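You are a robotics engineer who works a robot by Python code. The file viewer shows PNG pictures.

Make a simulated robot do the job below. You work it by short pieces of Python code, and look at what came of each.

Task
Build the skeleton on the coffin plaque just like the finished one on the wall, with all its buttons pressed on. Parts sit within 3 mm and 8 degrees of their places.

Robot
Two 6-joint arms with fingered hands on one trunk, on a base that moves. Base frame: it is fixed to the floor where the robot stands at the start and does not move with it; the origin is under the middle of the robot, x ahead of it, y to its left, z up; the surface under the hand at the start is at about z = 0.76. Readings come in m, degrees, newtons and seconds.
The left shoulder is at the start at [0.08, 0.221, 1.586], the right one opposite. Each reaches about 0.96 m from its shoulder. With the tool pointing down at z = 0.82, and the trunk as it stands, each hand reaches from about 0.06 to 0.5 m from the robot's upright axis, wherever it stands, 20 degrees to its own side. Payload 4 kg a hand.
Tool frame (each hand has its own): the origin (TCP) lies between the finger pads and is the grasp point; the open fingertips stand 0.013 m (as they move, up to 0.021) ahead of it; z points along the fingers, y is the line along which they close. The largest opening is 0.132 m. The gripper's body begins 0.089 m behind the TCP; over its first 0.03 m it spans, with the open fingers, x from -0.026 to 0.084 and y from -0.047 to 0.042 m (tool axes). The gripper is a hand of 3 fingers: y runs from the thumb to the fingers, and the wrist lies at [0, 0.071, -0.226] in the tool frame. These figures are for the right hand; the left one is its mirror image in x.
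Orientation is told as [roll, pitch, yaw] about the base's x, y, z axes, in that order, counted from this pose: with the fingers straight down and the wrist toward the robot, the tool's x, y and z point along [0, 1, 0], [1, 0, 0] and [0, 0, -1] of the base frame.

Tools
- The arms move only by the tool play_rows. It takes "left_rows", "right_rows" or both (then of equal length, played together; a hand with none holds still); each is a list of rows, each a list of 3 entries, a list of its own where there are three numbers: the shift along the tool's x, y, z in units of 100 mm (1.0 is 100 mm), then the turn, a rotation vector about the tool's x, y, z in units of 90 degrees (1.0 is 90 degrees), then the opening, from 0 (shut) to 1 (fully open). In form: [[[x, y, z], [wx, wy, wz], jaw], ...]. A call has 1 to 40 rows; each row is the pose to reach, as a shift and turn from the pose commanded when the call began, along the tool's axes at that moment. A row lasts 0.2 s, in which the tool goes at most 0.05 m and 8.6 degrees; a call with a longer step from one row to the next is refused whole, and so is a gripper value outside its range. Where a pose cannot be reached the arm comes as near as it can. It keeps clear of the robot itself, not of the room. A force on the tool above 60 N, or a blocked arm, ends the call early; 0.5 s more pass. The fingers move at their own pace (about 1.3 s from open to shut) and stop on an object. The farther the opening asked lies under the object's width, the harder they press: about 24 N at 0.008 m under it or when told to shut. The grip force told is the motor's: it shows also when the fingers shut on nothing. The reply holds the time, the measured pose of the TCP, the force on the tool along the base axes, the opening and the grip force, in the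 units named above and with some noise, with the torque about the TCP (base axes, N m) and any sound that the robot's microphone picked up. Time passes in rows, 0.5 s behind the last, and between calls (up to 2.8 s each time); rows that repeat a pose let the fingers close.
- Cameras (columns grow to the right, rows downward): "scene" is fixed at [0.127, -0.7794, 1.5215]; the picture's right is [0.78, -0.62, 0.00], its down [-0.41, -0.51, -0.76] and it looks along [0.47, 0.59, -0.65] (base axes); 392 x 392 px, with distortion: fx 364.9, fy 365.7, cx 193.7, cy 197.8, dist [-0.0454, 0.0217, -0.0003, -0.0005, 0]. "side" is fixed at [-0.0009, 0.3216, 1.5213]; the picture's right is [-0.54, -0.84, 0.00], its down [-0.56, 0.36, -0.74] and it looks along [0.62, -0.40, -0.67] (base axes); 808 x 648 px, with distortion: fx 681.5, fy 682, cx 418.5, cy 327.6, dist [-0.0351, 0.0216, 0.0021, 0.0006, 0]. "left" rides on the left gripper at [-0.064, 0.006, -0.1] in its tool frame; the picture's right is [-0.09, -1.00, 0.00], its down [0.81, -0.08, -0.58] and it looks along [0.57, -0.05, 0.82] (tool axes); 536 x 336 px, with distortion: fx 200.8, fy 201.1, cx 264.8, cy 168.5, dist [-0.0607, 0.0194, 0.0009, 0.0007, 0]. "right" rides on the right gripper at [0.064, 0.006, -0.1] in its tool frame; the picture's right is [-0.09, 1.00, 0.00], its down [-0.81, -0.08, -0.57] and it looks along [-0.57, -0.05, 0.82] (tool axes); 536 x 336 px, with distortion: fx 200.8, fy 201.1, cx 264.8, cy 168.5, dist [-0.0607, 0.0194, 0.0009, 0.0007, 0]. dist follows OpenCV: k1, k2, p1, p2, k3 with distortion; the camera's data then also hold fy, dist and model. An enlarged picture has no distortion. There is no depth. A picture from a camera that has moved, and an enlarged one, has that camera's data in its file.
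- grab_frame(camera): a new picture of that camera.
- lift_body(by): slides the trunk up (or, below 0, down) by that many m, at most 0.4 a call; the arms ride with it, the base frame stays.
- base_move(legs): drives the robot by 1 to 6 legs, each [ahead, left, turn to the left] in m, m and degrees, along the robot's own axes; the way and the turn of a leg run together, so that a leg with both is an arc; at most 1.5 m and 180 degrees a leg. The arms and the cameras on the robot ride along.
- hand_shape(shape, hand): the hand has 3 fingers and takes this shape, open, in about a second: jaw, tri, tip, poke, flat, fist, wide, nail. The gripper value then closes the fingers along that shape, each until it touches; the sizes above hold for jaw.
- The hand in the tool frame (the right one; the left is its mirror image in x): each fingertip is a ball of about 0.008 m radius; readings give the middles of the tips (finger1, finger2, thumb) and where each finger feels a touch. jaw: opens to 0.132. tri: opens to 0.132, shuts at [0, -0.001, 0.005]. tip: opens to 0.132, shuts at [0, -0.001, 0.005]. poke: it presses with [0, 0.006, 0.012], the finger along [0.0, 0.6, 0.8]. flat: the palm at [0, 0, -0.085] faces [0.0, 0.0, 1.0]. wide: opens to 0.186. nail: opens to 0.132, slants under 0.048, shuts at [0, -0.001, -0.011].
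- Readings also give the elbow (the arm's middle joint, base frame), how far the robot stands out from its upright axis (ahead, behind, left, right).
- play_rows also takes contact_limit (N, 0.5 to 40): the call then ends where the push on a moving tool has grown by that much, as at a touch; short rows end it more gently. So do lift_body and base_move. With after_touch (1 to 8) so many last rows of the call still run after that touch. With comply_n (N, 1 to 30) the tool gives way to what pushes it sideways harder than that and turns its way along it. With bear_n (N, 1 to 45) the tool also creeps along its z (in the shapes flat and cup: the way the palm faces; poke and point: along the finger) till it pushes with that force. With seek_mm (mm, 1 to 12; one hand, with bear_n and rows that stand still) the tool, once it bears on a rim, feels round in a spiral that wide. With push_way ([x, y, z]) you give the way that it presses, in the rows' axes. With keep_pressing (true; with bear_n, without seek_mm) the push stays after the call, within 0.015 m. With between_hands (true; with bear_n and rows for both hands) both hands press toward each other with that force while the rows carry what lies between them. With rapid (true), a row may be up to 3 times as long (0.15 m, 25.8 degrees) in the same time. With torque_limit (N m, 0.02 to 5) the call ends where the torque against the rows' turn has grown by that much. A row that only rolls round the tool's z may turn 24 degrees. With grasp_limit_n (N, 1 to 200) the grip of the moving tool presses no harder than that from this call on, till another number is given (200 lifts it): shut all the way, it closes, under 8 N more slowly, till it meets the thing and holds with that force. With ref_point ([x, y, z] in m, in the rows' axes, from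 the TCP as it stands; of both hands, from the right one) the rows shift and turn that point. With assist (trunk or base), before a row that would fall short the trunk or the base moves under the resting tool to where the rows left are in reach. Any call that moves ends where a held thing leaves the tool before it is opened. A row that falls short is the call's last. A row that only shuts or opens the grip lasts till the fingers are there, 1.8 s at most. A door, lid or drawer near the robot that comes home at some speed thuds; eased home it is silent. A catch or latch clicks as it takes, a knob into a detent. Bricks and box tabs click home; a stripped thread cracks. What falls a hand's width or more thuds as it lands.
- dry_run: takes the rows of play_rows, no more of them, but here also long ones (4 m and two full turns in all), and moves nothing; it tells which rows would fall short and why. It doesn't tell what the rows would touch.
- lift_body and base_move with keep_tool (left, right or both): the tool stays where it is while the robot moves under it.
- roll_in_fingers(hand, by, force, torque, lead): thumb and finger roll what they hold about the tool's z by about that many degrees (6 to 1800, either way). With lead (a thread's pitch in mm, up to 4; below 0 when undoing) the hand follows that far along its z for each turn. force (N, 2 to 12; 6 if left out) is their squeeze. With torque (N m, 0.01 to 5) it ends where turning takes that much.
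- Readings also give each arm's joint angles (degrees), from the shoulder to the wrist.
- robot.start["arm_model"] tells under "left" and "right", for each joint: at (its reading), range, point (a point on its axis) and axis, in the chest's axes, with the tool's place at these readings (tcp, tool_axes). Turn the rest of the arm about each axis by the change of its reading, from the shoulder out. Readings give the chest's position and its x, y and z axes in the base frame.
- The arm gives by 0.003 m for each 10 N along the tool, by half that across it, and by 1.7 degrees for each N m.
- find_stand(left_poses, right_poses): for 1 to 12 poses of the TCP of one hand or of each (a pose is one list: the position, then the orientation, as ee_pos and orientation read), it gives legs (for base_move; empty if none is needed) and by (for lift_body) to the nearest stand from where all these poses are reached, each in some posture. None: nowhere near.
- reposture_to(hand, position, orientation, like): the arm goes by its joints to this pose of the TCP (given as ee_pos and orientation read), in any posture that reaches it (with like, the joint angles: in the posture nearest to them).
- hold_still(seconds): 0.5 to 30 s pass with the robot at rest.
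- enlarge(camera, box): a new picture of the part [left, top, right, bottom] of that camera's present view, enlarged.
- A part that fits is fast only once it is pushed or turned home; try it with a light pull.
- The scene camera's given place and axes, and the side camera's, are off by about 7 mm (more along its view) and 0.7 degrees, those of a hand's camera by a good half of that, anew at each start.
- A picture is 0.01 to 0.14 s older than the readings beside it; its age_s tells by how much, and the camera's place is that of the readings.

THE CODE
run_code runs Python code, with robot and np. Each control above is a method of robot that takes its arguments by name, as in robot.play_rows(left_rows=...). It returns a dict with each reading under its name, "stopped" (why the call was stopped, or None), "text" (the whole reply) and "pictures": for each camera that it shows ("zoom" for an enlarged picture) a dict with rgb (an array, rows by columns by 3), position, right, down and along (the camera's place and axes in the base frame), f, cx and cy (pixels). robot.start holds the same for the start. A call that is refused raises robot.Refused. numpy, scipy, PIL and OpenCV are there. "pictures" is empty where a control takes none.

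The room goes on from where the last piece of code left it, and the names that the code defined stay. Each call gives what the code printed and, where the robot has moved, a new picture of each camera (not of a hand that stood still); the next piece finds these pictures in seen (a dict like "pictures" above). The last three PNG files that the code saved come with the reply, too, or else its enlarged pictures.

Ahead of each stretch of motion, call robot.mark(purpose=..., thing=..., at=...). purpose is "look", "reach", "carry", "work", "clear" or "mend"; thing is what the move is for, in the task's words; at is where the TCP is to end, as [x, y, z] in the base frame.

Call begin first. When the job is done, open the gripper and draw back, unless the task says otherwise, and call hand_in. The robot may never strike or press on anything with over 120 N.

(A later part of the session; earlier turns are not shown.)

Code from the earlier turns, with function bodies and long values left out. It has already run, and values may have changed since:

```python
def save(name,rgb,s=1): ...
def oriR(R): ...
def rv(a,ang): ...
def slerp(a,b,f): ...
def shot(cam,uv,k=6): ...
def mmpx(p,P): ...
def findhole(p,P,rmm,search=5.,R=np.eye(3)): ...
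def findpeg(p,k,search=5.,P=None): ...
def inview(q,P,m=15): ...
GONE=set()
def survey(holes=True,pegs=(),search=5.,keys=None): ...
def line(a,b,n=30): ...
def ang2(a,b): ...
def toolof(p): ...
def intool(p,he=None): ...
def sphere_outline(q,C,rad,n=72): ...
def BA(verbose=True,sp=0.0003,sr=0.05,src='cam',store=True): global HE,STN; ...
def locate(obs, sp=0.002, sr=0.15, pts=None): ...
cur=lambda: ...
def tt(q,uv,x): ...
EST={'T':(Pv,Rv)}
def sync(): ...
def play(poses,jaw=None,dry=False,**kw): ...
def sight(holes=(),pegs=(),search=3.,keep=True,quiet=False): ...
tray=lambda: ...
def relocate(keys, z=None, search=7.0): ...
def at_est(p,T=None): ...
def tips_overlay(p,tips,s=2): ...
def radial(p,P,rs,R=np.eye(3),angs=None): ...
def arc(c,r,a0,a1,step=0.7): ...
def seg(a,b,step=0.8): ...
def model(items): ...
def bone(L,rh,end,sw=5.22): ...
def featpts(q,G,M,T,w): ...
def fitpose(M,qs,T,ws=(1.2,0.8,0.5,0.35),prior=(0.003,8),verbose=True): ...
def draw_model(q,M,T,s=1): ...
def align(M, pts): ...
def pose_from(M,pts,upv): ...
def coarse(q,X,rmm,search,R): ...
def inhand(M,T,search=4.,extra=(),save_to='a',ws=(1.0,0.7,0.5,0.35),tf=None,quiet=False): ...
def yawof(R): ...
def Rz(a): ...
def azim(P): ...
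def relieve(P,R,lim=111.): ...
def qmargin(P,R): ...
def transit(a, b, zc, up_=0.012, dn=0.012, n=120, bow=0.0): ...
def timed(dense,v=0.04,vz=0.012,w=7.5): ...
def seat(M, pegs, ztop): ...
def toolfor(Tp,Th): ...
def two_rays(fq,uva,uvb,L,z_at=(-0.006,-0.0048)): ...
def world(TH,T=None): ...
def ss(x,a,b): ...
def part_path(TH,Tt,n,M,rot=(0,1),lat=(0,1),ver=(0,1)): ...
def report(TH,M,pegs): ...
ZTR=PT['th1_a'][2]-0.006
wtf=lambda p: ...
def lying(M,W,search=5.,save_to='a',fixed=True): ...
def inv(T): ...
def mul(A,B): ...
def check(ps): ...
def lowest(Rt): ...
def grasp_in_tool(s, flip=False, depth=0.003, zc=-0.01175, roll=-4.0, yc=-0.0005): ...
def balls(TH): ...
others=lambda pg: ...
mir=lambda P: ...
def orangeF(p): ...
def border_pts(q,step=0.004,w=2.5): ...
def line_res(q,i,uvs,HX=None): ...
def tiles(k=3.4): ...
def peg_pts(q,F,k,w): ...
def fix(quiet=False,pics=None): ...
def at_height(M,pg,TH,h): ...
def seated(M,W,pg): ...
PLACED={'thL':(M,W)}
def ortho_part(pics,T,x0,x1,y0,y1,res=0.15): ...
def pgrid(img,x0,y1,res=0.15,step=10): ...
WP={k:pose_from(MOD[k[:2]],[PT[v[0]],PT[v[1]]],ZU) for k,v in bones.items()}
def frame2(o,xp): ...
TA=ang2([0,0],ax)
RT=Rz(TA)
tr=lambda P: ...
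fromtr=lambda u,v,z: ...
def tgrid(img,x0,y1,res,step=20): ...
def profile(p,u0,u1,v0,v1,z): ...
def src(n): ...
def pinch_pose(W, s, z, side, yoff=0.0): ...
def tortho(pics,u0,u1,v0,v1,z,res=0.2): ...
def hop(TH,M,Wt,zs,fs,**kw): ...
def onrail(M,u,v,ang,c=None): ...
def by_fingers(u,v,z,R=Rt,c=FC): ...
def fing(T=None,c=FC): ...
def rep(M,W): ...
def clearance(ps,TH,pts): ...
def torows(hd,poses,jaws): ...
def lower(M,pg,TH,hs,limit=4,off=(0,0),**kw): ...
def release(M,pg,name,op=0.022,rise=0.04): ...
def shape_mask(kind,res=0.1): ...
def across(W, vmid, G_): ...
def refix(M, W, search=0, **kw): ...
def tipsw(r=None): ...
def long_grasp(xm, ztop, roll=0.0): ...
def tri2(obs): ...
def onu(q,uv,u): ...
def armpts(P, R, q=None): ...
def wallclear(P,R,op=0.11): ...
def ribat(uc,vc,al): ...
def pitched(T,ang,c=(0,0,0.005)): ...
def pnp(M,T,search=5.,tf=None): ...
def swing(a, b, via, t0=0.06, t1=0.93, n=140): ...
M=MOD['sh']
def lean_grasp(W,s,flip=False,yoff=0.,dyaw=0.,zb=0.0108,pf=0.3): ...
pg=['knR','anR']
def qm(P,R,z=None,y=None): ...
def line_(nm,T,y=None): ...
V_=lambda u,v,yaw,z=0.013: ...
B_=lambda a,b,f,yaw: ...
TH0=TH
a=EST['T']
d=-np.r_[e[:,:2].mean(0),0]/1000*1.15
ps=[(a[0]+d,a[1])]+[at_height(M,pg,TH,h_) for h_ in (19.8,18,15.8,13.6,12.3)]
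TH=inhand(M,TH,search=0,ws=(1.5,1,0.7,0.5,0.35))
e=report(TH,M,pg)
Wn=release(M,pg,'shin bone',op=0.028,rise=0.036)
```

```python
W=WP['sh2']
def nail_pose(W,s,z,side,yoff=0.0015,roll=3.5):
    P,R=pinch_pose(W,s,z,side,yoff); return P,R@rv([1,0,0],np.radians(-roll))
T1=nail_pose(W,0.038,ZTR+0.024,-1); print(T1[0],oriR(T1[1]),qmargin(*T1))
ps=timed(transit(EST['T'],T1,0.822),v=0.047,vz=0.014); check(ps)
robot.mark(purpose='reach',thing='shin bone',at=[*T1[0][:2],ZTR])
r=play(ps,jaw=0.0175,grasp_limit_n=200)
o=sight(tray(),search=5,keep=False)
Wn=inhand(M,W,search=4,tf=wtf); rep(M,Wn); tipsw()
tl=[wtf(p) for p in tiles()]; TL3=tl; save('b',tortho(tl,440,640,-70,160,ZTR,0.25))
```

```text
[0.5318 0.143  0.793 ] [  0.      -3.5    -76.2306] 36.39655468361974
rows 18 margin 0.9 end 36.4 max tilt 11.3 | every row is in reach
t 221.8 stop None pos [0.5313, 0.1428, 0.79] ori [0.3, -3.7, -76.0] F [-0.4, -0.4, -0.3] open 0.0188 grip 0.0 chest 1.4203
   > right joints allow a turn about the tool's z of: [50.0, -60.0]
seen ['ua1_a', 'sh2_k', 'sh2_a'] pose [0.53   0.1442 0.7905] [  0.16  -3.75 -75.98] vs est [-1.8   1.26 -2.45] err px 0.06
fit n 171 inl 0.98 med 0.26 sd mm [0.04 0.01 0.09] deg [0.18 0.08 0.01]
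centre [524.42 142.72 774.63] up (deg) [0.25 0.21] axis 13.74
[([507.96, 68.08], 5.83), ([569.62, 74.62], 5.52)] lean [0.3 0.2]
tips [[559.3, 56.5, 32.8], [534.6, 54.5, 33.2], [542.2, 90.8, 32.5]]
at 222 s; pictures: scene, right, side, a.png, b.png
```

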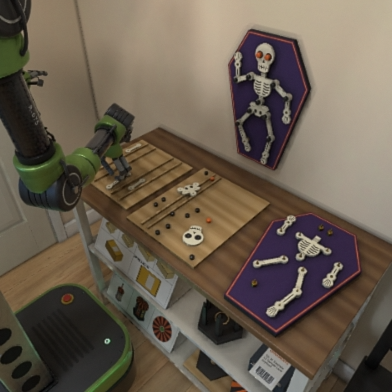

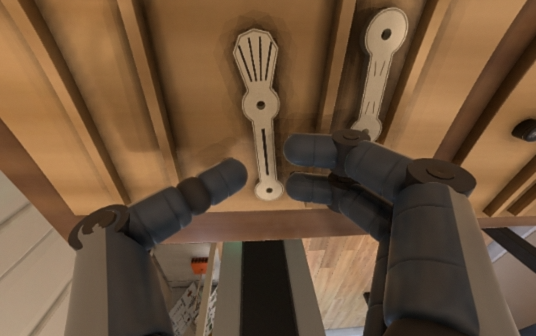

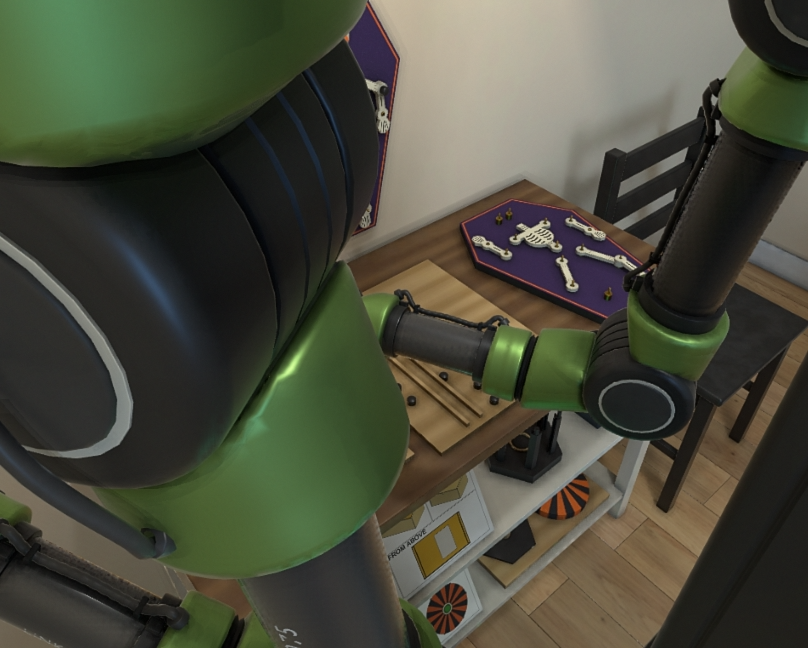

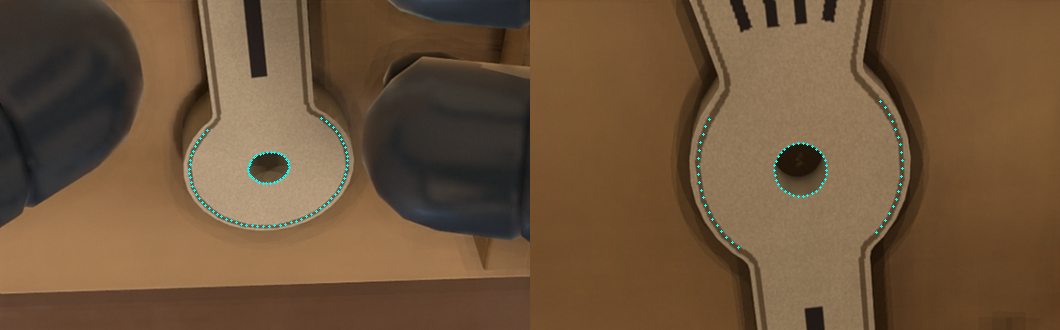

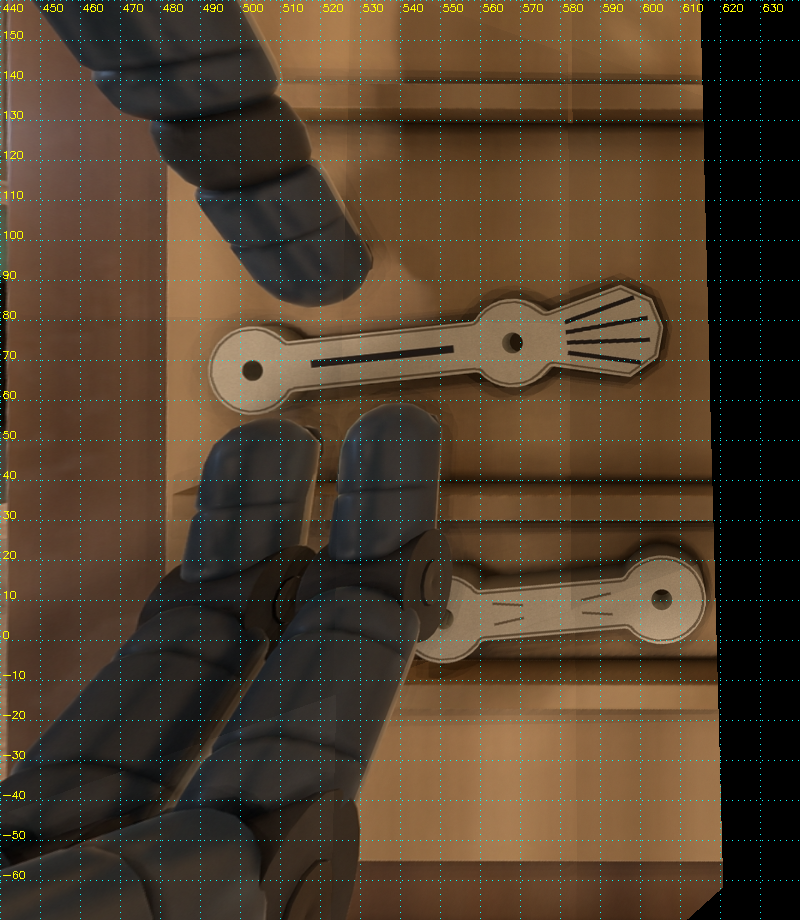

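```python
W=WP['sh2']=(np.r_[Wn[0][:2],ZTR+0.006],Rz(np.degrees(np.arctan2(Wn[1][1,0],Wn[1][0,0]))))
T2=nail_pose(W,0.038,ZTR,-1,yoff=0.0003)
ps=[(np.r_[T2[0][:2],ZTR+z/1000],T2[1]) for z in (17,12,7,3.5,1,-1,-3)]
r=play(ps,contact_limit=2.5)
TH=refix(M,W,search=3); balls(TH); tipsw()
```

```text
t 224.2 stop stopped in row 7 (right hand): the force on the tool changed by as much as was asked; the commanded pose now lies on the row's line, as far along as the tool got pos [0.5324, 0.1407, 0.7693] ori [0.2, -3.8, -76.5] F [-0.5, 0.8, 2.0] open 0.0166 grip 0.0 chest 1.4203
   > right_touch: [-, -, [-0.0025, -0.0158, -0.0011]]
   > right joints allow a turn about the tool's z of: [50.0, -70.0]
   > stopped in row 7 (right hand): the force on the tool changed by as much as was asked; the commanded pose now lies on the row's line, as far along as the tool got
fit n 170 inl 0.91 med 0.31 sd mm [0.04 0.01 0.06] deg [0.14 0.06 0.01]
centre [-6.41 -1.26 -6.15] up (deg) [0.37 3.58] axis -0.26
refix [ 0.02  0.48 -0.88] tcp [545.36  70.35] -0.03
balls in part [[50.3, -18.9, 5.3], [25.2, -16.9, 4.6], [37.3, 17.2, 5.0]]
tips [[560.0, 54.7, 11.3], [534.8, 54.0, 10.7], [543.2, 89.1, 10.9]]
at 224 s; pictures: scene, right, side, a.png
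```

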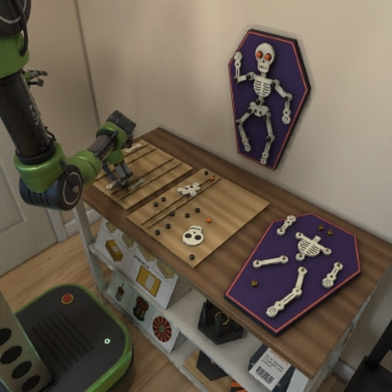

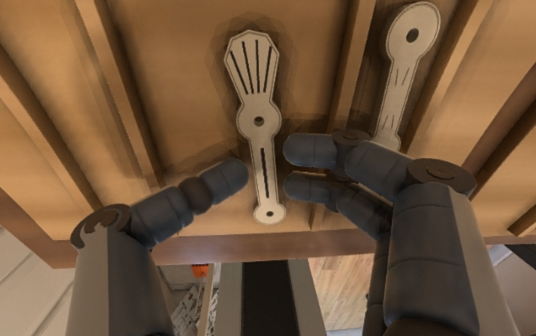

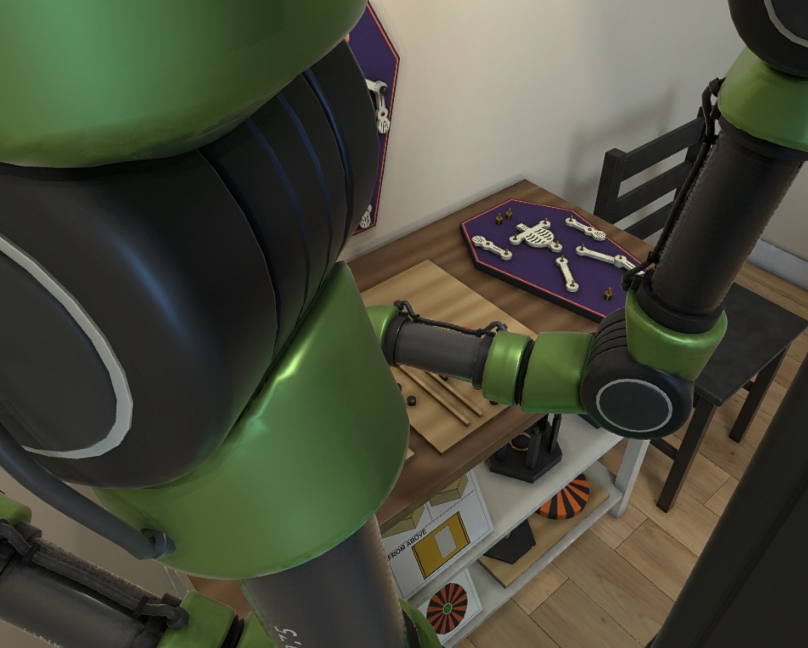

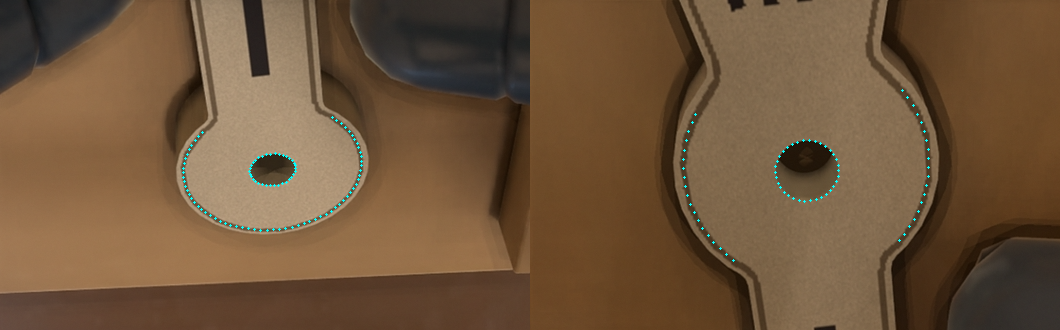

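```python
a=EST['T']
r=play([a],jaw=[0.0],grasp_limit_n=3.5,bear_n=3)
TH=inhand(M,pnp(M,TH,search=4),search=0,ws=(1.5,1,0.7,0.5,0.35)); balls(TH); GONE.add('sh2')
o=sight(tray(),keep=False); rep(M,world(TH)); tipsw()
```

```text
t 225.1 stop None pos [0.5326, 0.1402, 0.769] ori [0.2, -3.9, -76.5] F [-0.4, 0.2, 1.0] open 0.0062 grip 3.7 chest 1.4203
   > right_touch: [[0.011, 0.0051, -0.0056], [-0.011, 0.0044, -0.0058], [-0.0001, -0.0074, -0.0074]]
   > right joints allow a turn about the tool's z of: [50.0, -70.0]
fit n 165 inl 0.92 med 0.33 sd mm [0.04 0.01 0.06] deg [0.13 0.05 0.01]
centre [-6.37 -2.12 -6.42] up (deg) [0.33 3.65] axis 1.38
balls in part [[49.8, -12.3, 6.0], [25.8, -12.2, 5.2], [37.0, 11.3, 5.7]]
seen ['ua1_a'] pose [0.5311 0.1422 0.7687] [  0.11  -3.65 -76.45] vs est [-0.21  0.1   0.06] err px 0.0
[([507.79, 69.4], 6.11), ([569.6, 74.23], 5.87)] lean [0.2 0. ]
tips [[558.5, 61.0, 11.9], [534.5, 59.2, 11.2], [543.8, 83.6, 11.7]]
at 225 s; pictures: scene, right, side, a.png
```

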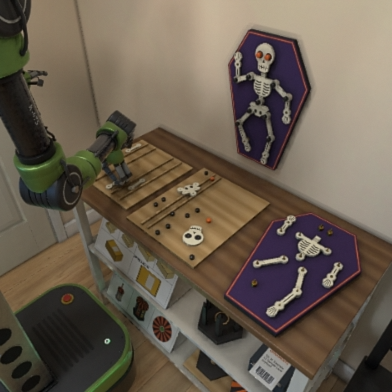

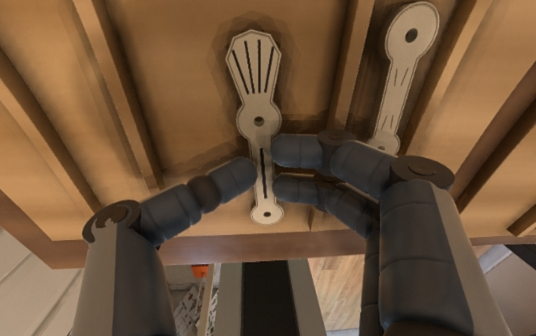

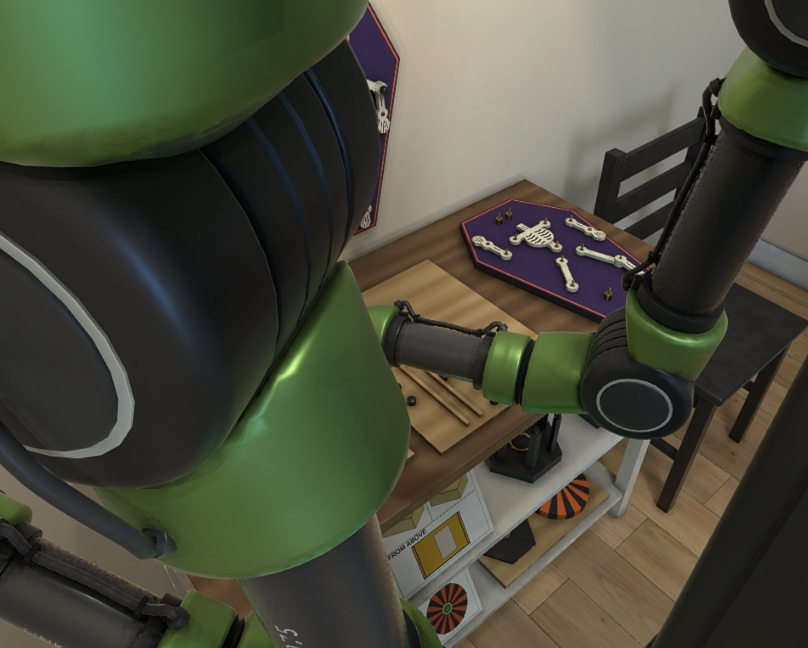

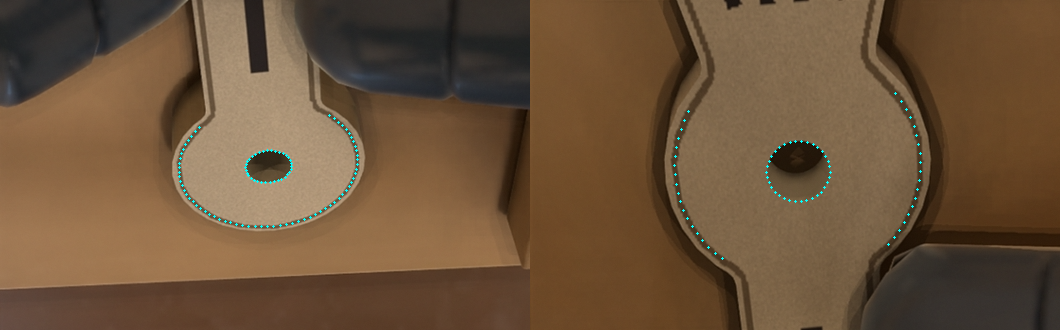

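```python
a=EST['T']; b=(a[0]+[0,0,0.0015],a[1])
robot.mark(purpose='carry',thing='shin bone',at=fromtr(560,131,ZTR+0.0095).tolist())
r=play([b,(b[0]+[0,0,0.0002],b[1])])
TH=inhand(M,pnp(M,TH,search=4),search=0,ws=(1.5,1,0.7,0.5,0.35)); balls(TH)
o=sight(tray(),keep=False); rep(M,world(TH)); tipsw()
```

```text
t 225.8 stop None pos [0.5317, 0.1412, 0.7709] ori [0.2, -3.9, -76.4] F [0.3, 0.5, 0.3] open 0.005 grip 3.7 chest 1.4202
   > right_touch: [-, [-0.0071, 0.0041, -0.0037], [-0.0033, -0.0084, -0.0038]]
   > right joints allow a turn about the tool's z of: [50.0, -70.0]
fit n 168 inl 0.92 med 0.31 sd mm [0.04 0.01 0.06] deg [0.14 0.06 0.01]
centre [-6.45 -2.08 -4.92] up (deg) [0.38 3.49] axis 1.64
balls in part [[50.0, -12.1, 7.5], [26.0, -12.1, 6.7], [36.9, 9.0, 7.8]]
seen ['ua1_a'] pose [0.5313 0.1419 0.7695] [  0.1   -3.73 -76.33] vs est [ 0.21 -0.33 -0.87] err px 0.0
[([507.88, 68.97], 5.48), ([569.7, 73.64], 5.19)] lean [0.2 0.3]
tips [[558.6, 60.7, 12.8], [534.7, 58.8, 12.1], [544.1, 80.7, 13.1]]
at 226 s; pictures: scene, side, a.png
```

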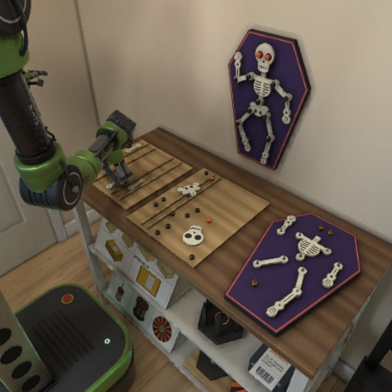

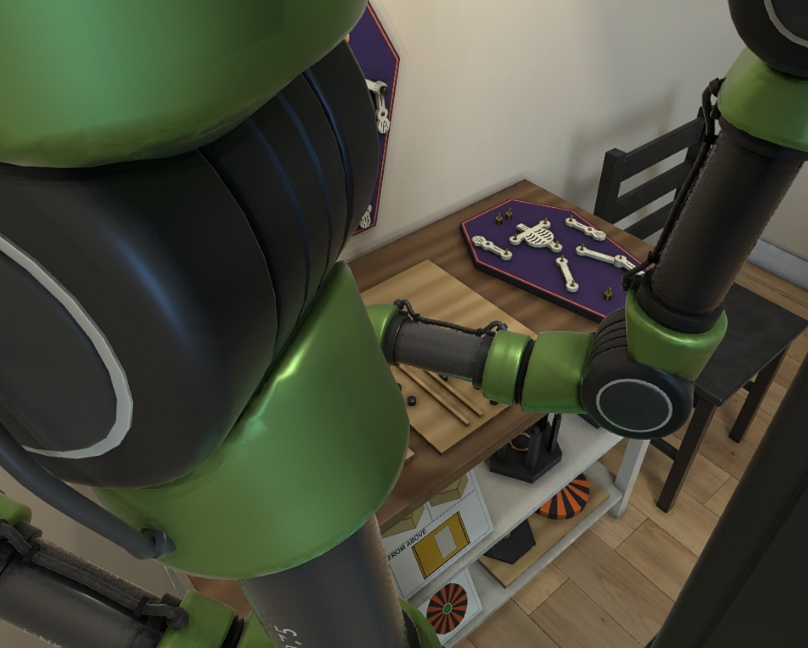

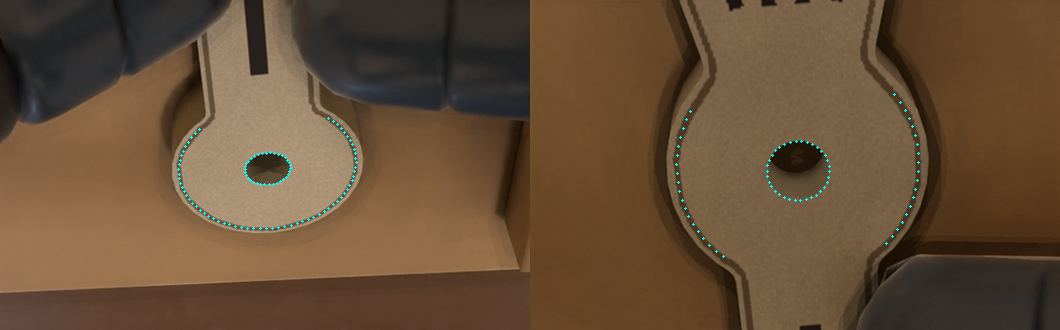

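```python
a=EST['T']
r=play([a],jaw=[0.0],grasp_limit_n=4)
TH=inhand(M,TH,search=0,ws=(1.5,1,0.7,0.5,0.35)); balls(TH)
p=shot('right',(275,165),5); save('r',p['rgb'],2)
```

```text
t 226.1 stop None pos [0.5315, 0.1411, 0.7712] ori [0.2, -3.9, -76.5] F [0.5, -0.1, 0.0] open 0.0049 grip 3.8 chest 1.4203
   > left_mean force: [-0.07, -0.06, 0.18]
   > right_mean force: [0.47, 0.02, 0.59]
   > right_touch: [[0.0155, 0.0051, -0.0052], [-0.0066, 0.0035, -0.0038], [-0.0028, -0.0077, -0.0037]]
   > right joints allow a turn about the tool's z of: [50.0, -70.0]
fit n 165 inl 0.92 med 0.33 sd mm [0.04 0.01 0.06] deg [0.14 0.06 0.01]
centre [-6.45 -2.31 -4.8 ] up (deg) [0.39 2.1 ] axis 1.6
balls in part [[49.1, -11.0, 7.3], [26.2, -11.5, 6.2], [37.0, 9.3, 9.5]]
at 226 s; pictures: scene, side, a.png, r.png
```

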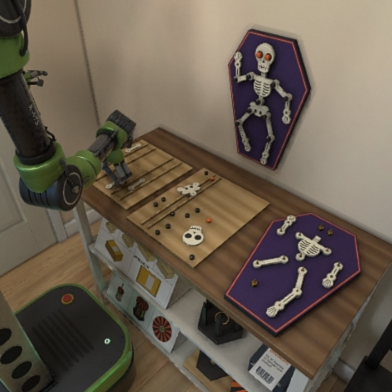

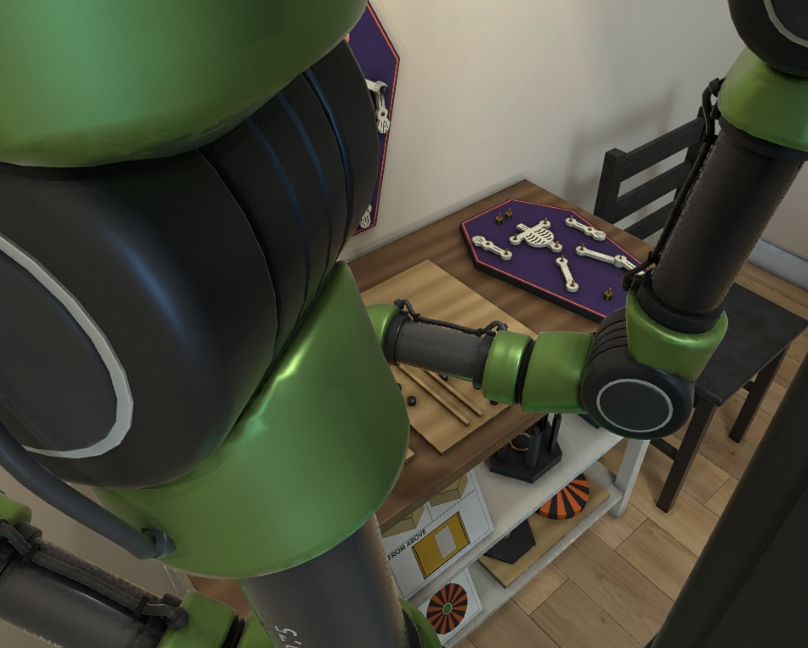

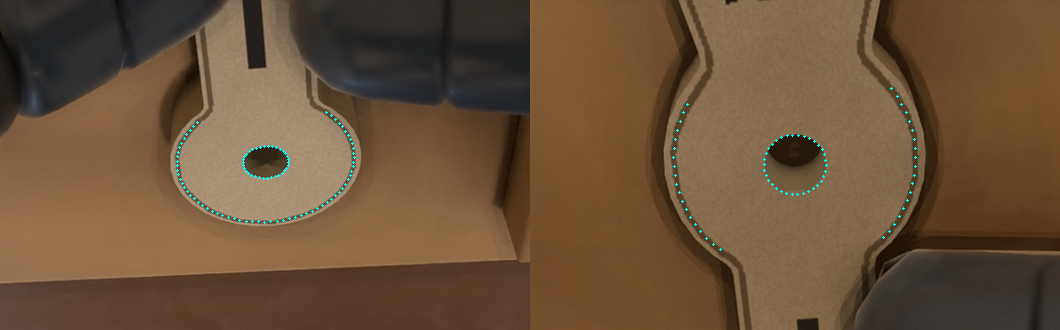

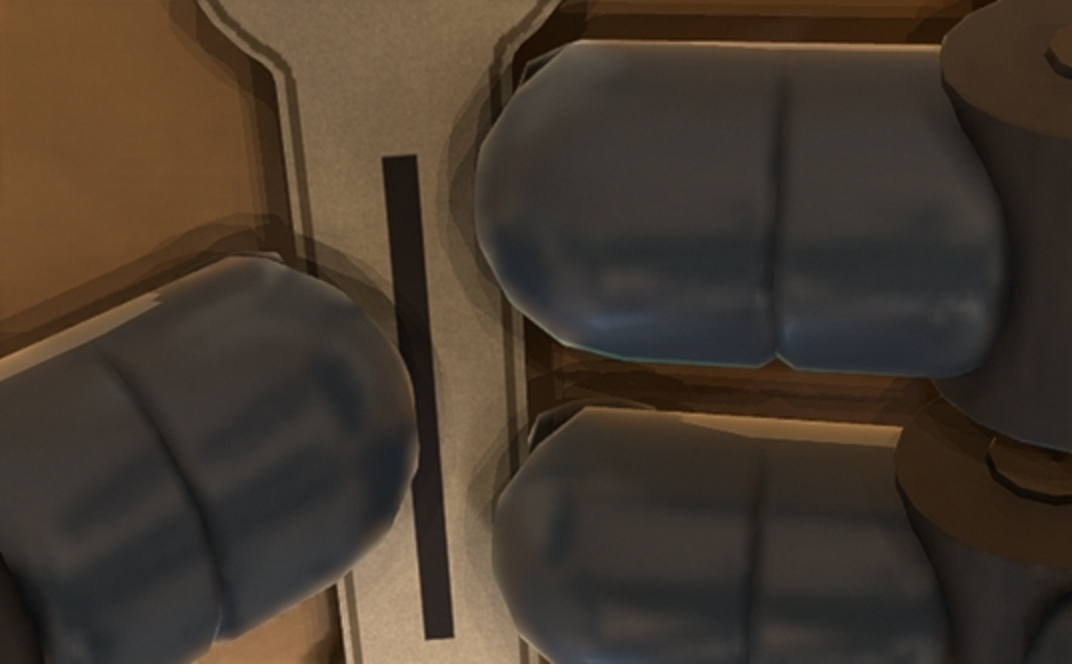

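```python
Wc=world(TH); EST['T']=(EST['T'][0]+[0,0,ZTR+0.0061-(Wc[0]+Wc[1]@[0.038,0,0])[2]],EST['T'][1])
Wt=onrail(M,545,132.2,TA)
ps=hop(TH,M,Wt,[6.5,12.5,14,14,12,8.5],[0,0.14,0.48,0.82,0.98,1.0]); check(ps)
r=play(ps)
TH=inhand(M,pnp(M,TH,search=4),search=0,ws=(1.5,1,0.7,0.5,0.35)); balls(TH)
tl=[wtf(p) for p in tiles()]; rep(M,world(TH))
p=wtf(shot('right',(262,30),4)); print(profile(p,612,625,120,145,ZTR+0.008)); save('b',tortho(tl,480,640,90,190,ZTR+0.008,0.17))
```

```text
rows 6 margin 38.8 end 46.2 max tilt 3.7 | every row is in reach
t 227.7 stop None pos [0.5285, 0.2018, 0.7789] ori [0.3, -1.9, -80.6] F [-0.5, 0.0, 0.7] open 0.004 grip 4.4 chest 1.4203
   > right_touch: [[0.013, 0.0045, -0.0036], [-0.0103, 0.0037, -0.0036], [-0.0002, -0.0075, -0.0034]]
   > right joints allow a turn about the tool's z of: [40.0, -80.0]
fit n 171 inl 0.93 med 0.29 sd mm [0.04 0.01 0.06] deg [0.14 0.06 0.01]
centre [-6.51 -2.44 -4.55] up (deg) [ 0.92 -0.76] axis 0.91
balls in part [[49.0, -11.7, 7.1], [26.1, -11.9, 5.8], [36.7, 7.2, 9.1]]
[([513.94, 131.96], 14.63), ([575.94, 132.68], 14.11)] lean [0.4 2.9]
[(136.4, -35), (134.9, 72), (129.0, -80), (127.6, 39)]
at 228 s; pictures: scene, right, side, a.png, b.png
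```

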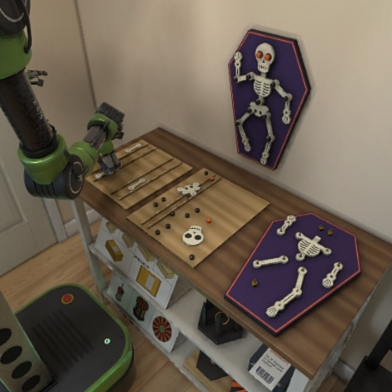

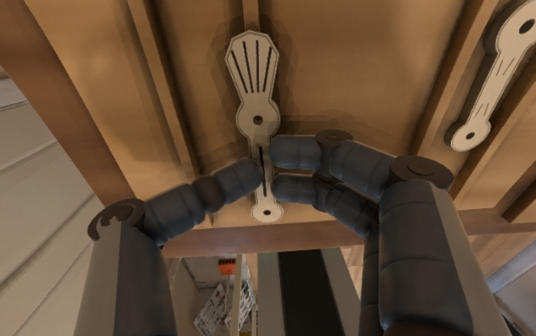

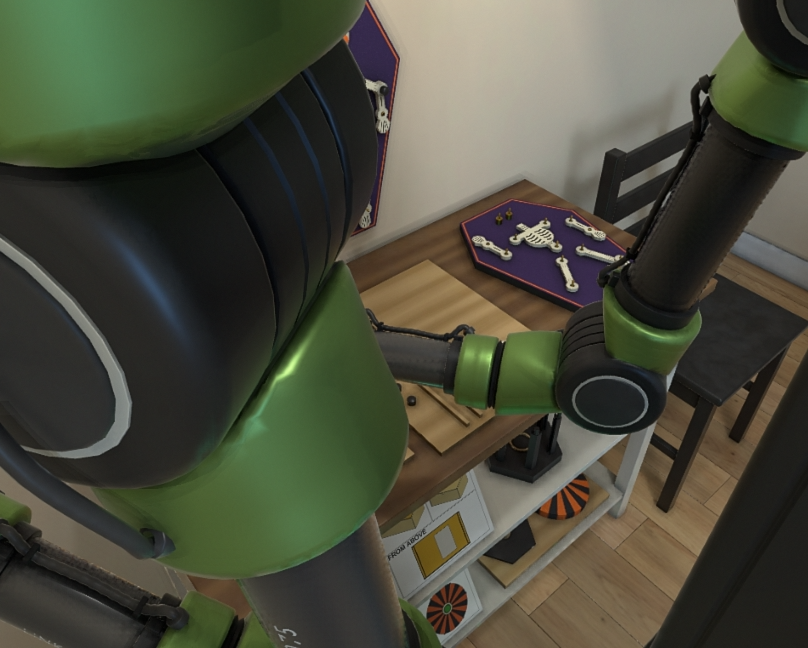

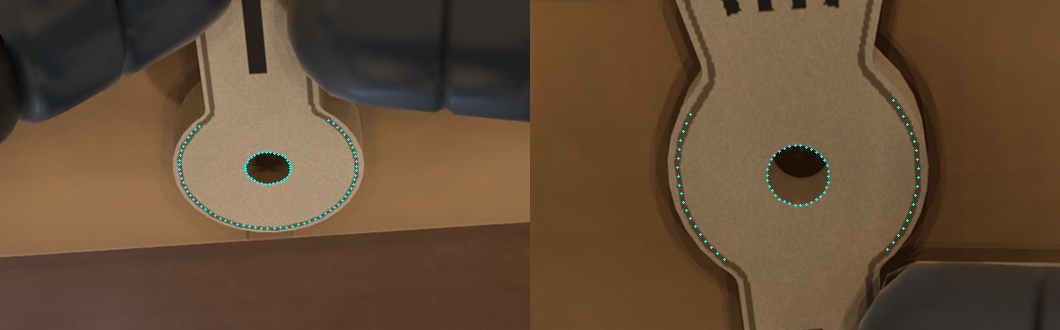

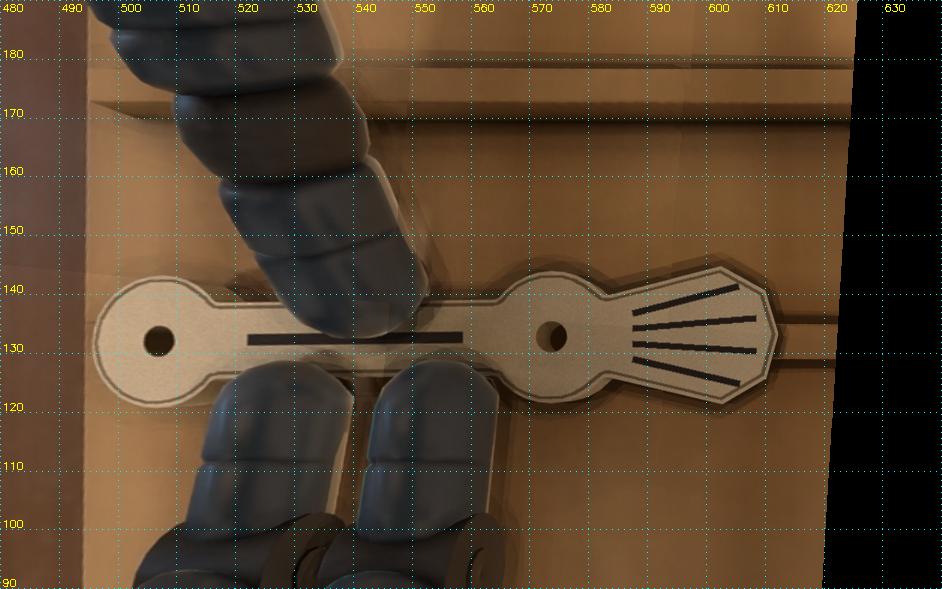

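```python
a=EST['T']; Wc=world(TH); Wg=(np.r_[Wc[0][:2],ZTR+0.014],Rz(np.degrees(np.arctan2(Wc[1][1,0],Wc[1][0,0]))))
G_=grasp_in_tool(0.0375,flip=True,roll=4.,depth=0.0032); Tg=toolfor(Wg,G_)
robot.mark(purpose='reach',thing='shin bone',at=Tg[0].tolist())
ps=[a]+[slerp(a,Tg,f) for f in (0.15,0.5,0.8,1.0)]; ps=[(np.r_[(p_[0] if i<2 else Tg[0])[:2],p_[0][2]],p_[1]) for i,p_ in enumerate(ps)]
r=play(ps,jaw=[0.021]*5,contact_limit=3.5)
TH=inhand(M,pnp(M,mul(inv(EST['T']),Wg),search=4),search=0,ws=(1.5,1,0.7,0.5,0.35)); balls(TH); rep(M,world(TH))
```

```text
t 230.0 stop None pos [0.5304, 0.2042, 0.7684] ori [0.1, -3.5, -81.7] F [0.2, -0.1, 1.4] open 0.0206 grip 0.0 chest 1.4203
   > right_touch: [-, -, [-0.0007, -0.018, -0.0011]]
   > right joints allow a turn about the tool's z of: [40.0, -90.0]
fit n 171 inl 0.9 med 0.3 sd mm [0.04 0.01 0.06] deg [0.12 0.05 0.01]
centre [ -8.33   0.39 -14.1 ] up (deg) [0.33 3.38] axis -0.27
balls in part [[50.4, -18.2, -2.3], [27.7, -17.7, -2.2], [39.4, 18.8, -3.5]]
[([512.12, 131.08], 13.39), ([574.11, 132.07], 13.03)] lean [0.3 0.6]
at 230 s; pictures: scene, right, side, a.png
```

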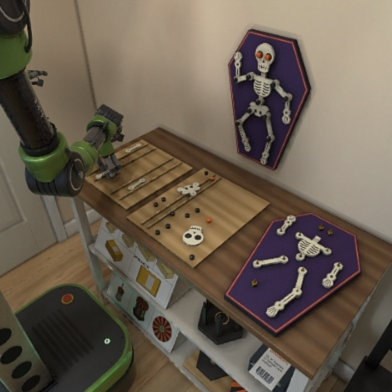

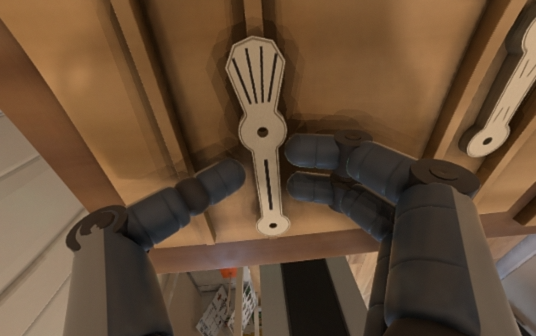

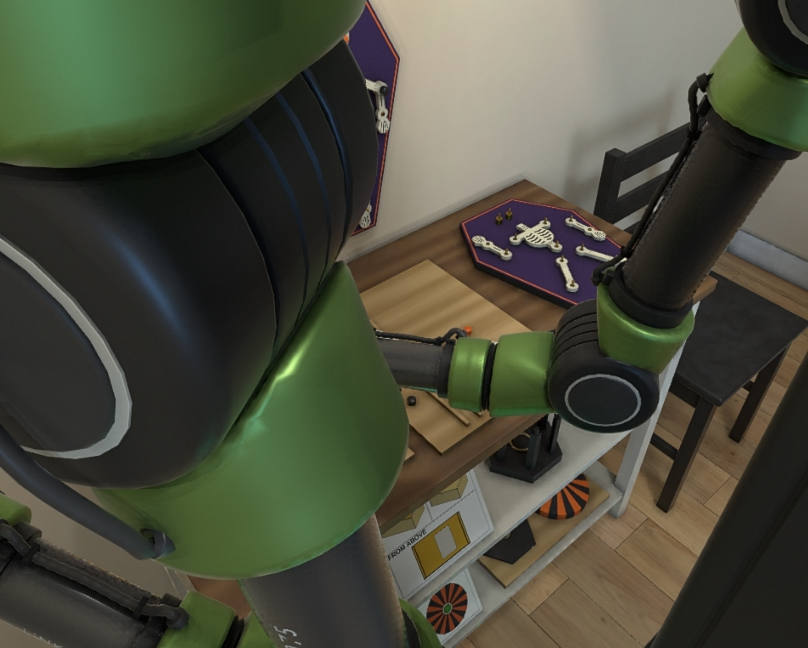

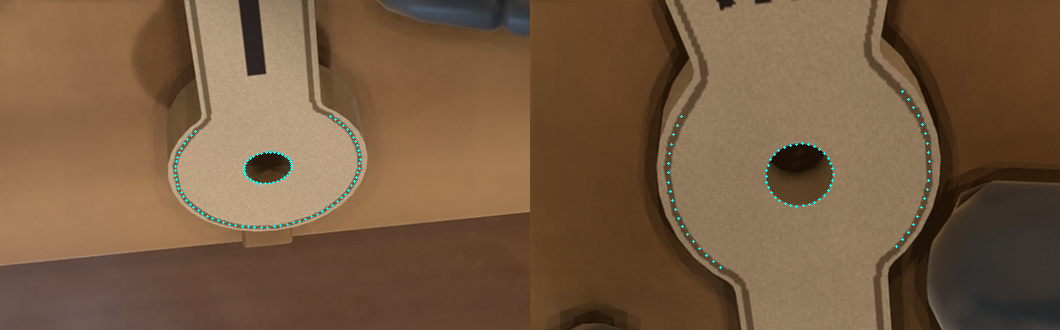

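```python
a=EST['T']; b=(a[0]+RT@[-0.001,0,0]+[0,0,-0.0004],a[1])
r=play([b,b],jaw=[0.018,0.0],grasp_limit_n=6)
TH=inhand(M,pnp(M,TH,search=3),search=0,ws=(1.5,1,0.7,0.5,0.35)); balls(TH)
o=sight(tray(),keep=False)
pg=['knL','anL']
Tq=at_height(M,pg,TH,29.5); print(Tq[0],oriR(Tq[1]))
ps=timed(transit(EST['T'],Tq,0.83),v=0.045,vz=0.015,w=7.8); check(ps)
print(clearance(ps,TH,[[-.0105,0,-.006],[.0975,0,-.006],[0.038,0,-.015]]))
```

```text
t 231.6 stop None pos [0.5281, 0.2032, 0.7681] ori [0.1, -3.7, -81.7] F [-0.2, -0.6, 0.2] open 0.011 grip 6.0 chest 1.4203
   > right_touch: [[0.0118, 0.0062, -0.0121], [-0.0111, 0.0056, -0.0114], [-0.0004, -0.0052, -0.0119]]
   > right joints allow a turn about the tool's z of: [40.0, -90.0]
fit n 171 inl 0.9 med 0.31 sd mm [0.03 0.01 0.05] deg [0.12 0.05 0.01]
centre [ -6.32  -0.02 -15.52] up (deg) [0.26 5.18] axis 0.48
balls in part [[48.5, -13.4, -3.4], [25.6, -14.4, -3.4], [36.7, 12.8, -3.6]]
seen ['ua1_b'] pose [0.5279 0.2059 0.7684] [  0.08  -3.48 -81.74] vs est [-0.12  2.47  0.74] err px 0.0
[ 0.5969 -0.4269  0.798 ] [  0.2646  -5.1854 128.0596]
rows 36 margin 4.0 end 9.4 max tilt 27.6 | every row is in reach
[-26. -11.   4.  19.  29.  29.  29.  29.  29.  29.  29.  29.  29.  29.  29.  29.  29.  29.  29.  28.  26.  27.  29.  29.  29.  29.  29.  29.  29.  29.  29.
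  29.  29.  17.   2.  -3.]
at 232 s; pictures: scene, right, side, a.png
```

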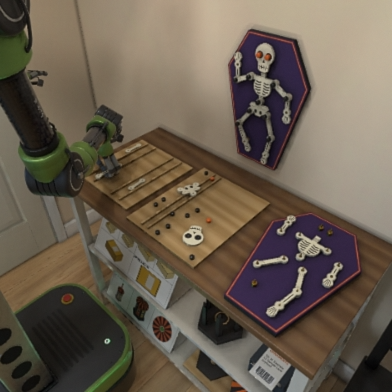

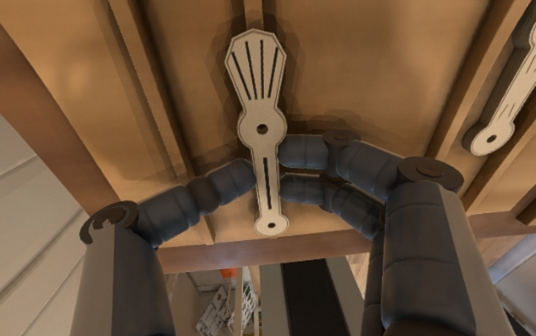

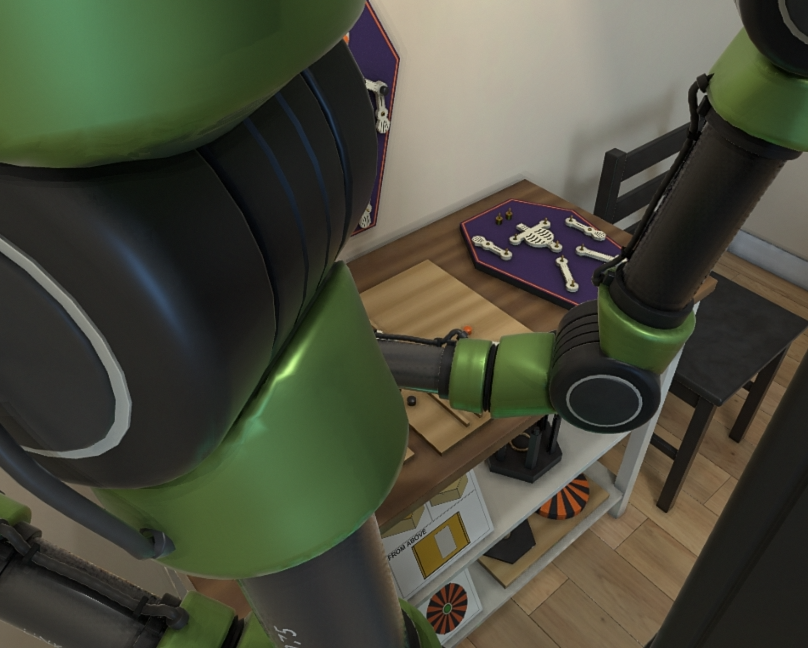

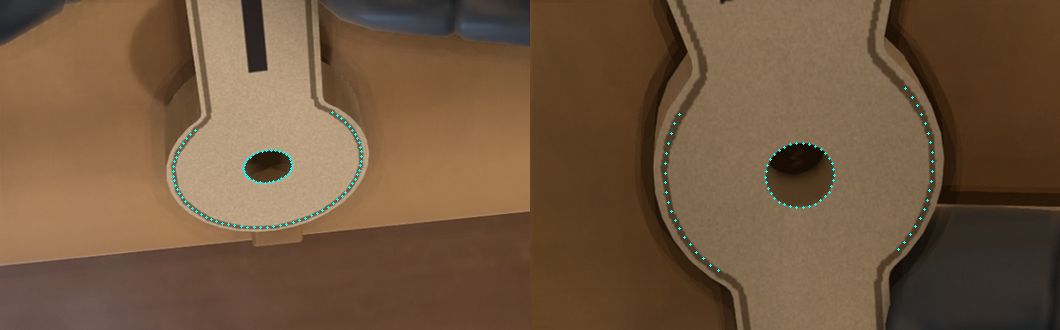

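```python
robot.mark(purpose='carry',thing='shin bone',at=at_height(M,pg,TH,12)[0].tolist())
r=play(ps)
TH0=TH; TH=inhand(M,pnp(M,TH,search=3),search=0); balls(TH); fix(); e=report(TH,M,pg)
```

```text
t 240.0 stop None pos [0.5987, -0.4313, 0.8024] ori [0.5, -5.2, 128.1] F [0.9, 0.3, 0.6] open 0.0097 grip 5.7 chest 1.4203
   > right_touch: [[0.0118, 0.0059, -0.0109], [-0.011, 0.0052, -0.0117], [-0.0003, -0.0061, -0.0118]]
   > right joints allow a turn about the tool's z of: [110.0, 0.0]
fit n 171 inl 0.9 med 0.33 sd mm [0.03 0.01 0.05] deg [0.12 0.05 0.01]
centre [ -6.36  -0.82 -15.31] up (deg) [1.31 2.76] axis 1.9
balls in part [[49.6, -12.5, -3.4], [26.3, -11.9, -2.7], [36.5, 12.3, -2.7]]
fix: lines [3] pegs [] med 0.04 sd [1.92 1.15 1.81] pose [ 0.5974 -0.4302  0.802 ] [  0.48  -5.08 128.11] vs est [-1.31  1.15 -0.39]
underside holes vs pegs [[1.37, -4.14, 33.61], [0.49, -2.85, 32.76]] tilt [ 0.78 -2.34]
at 240 s; pictures: scene, right, side, a.png
```

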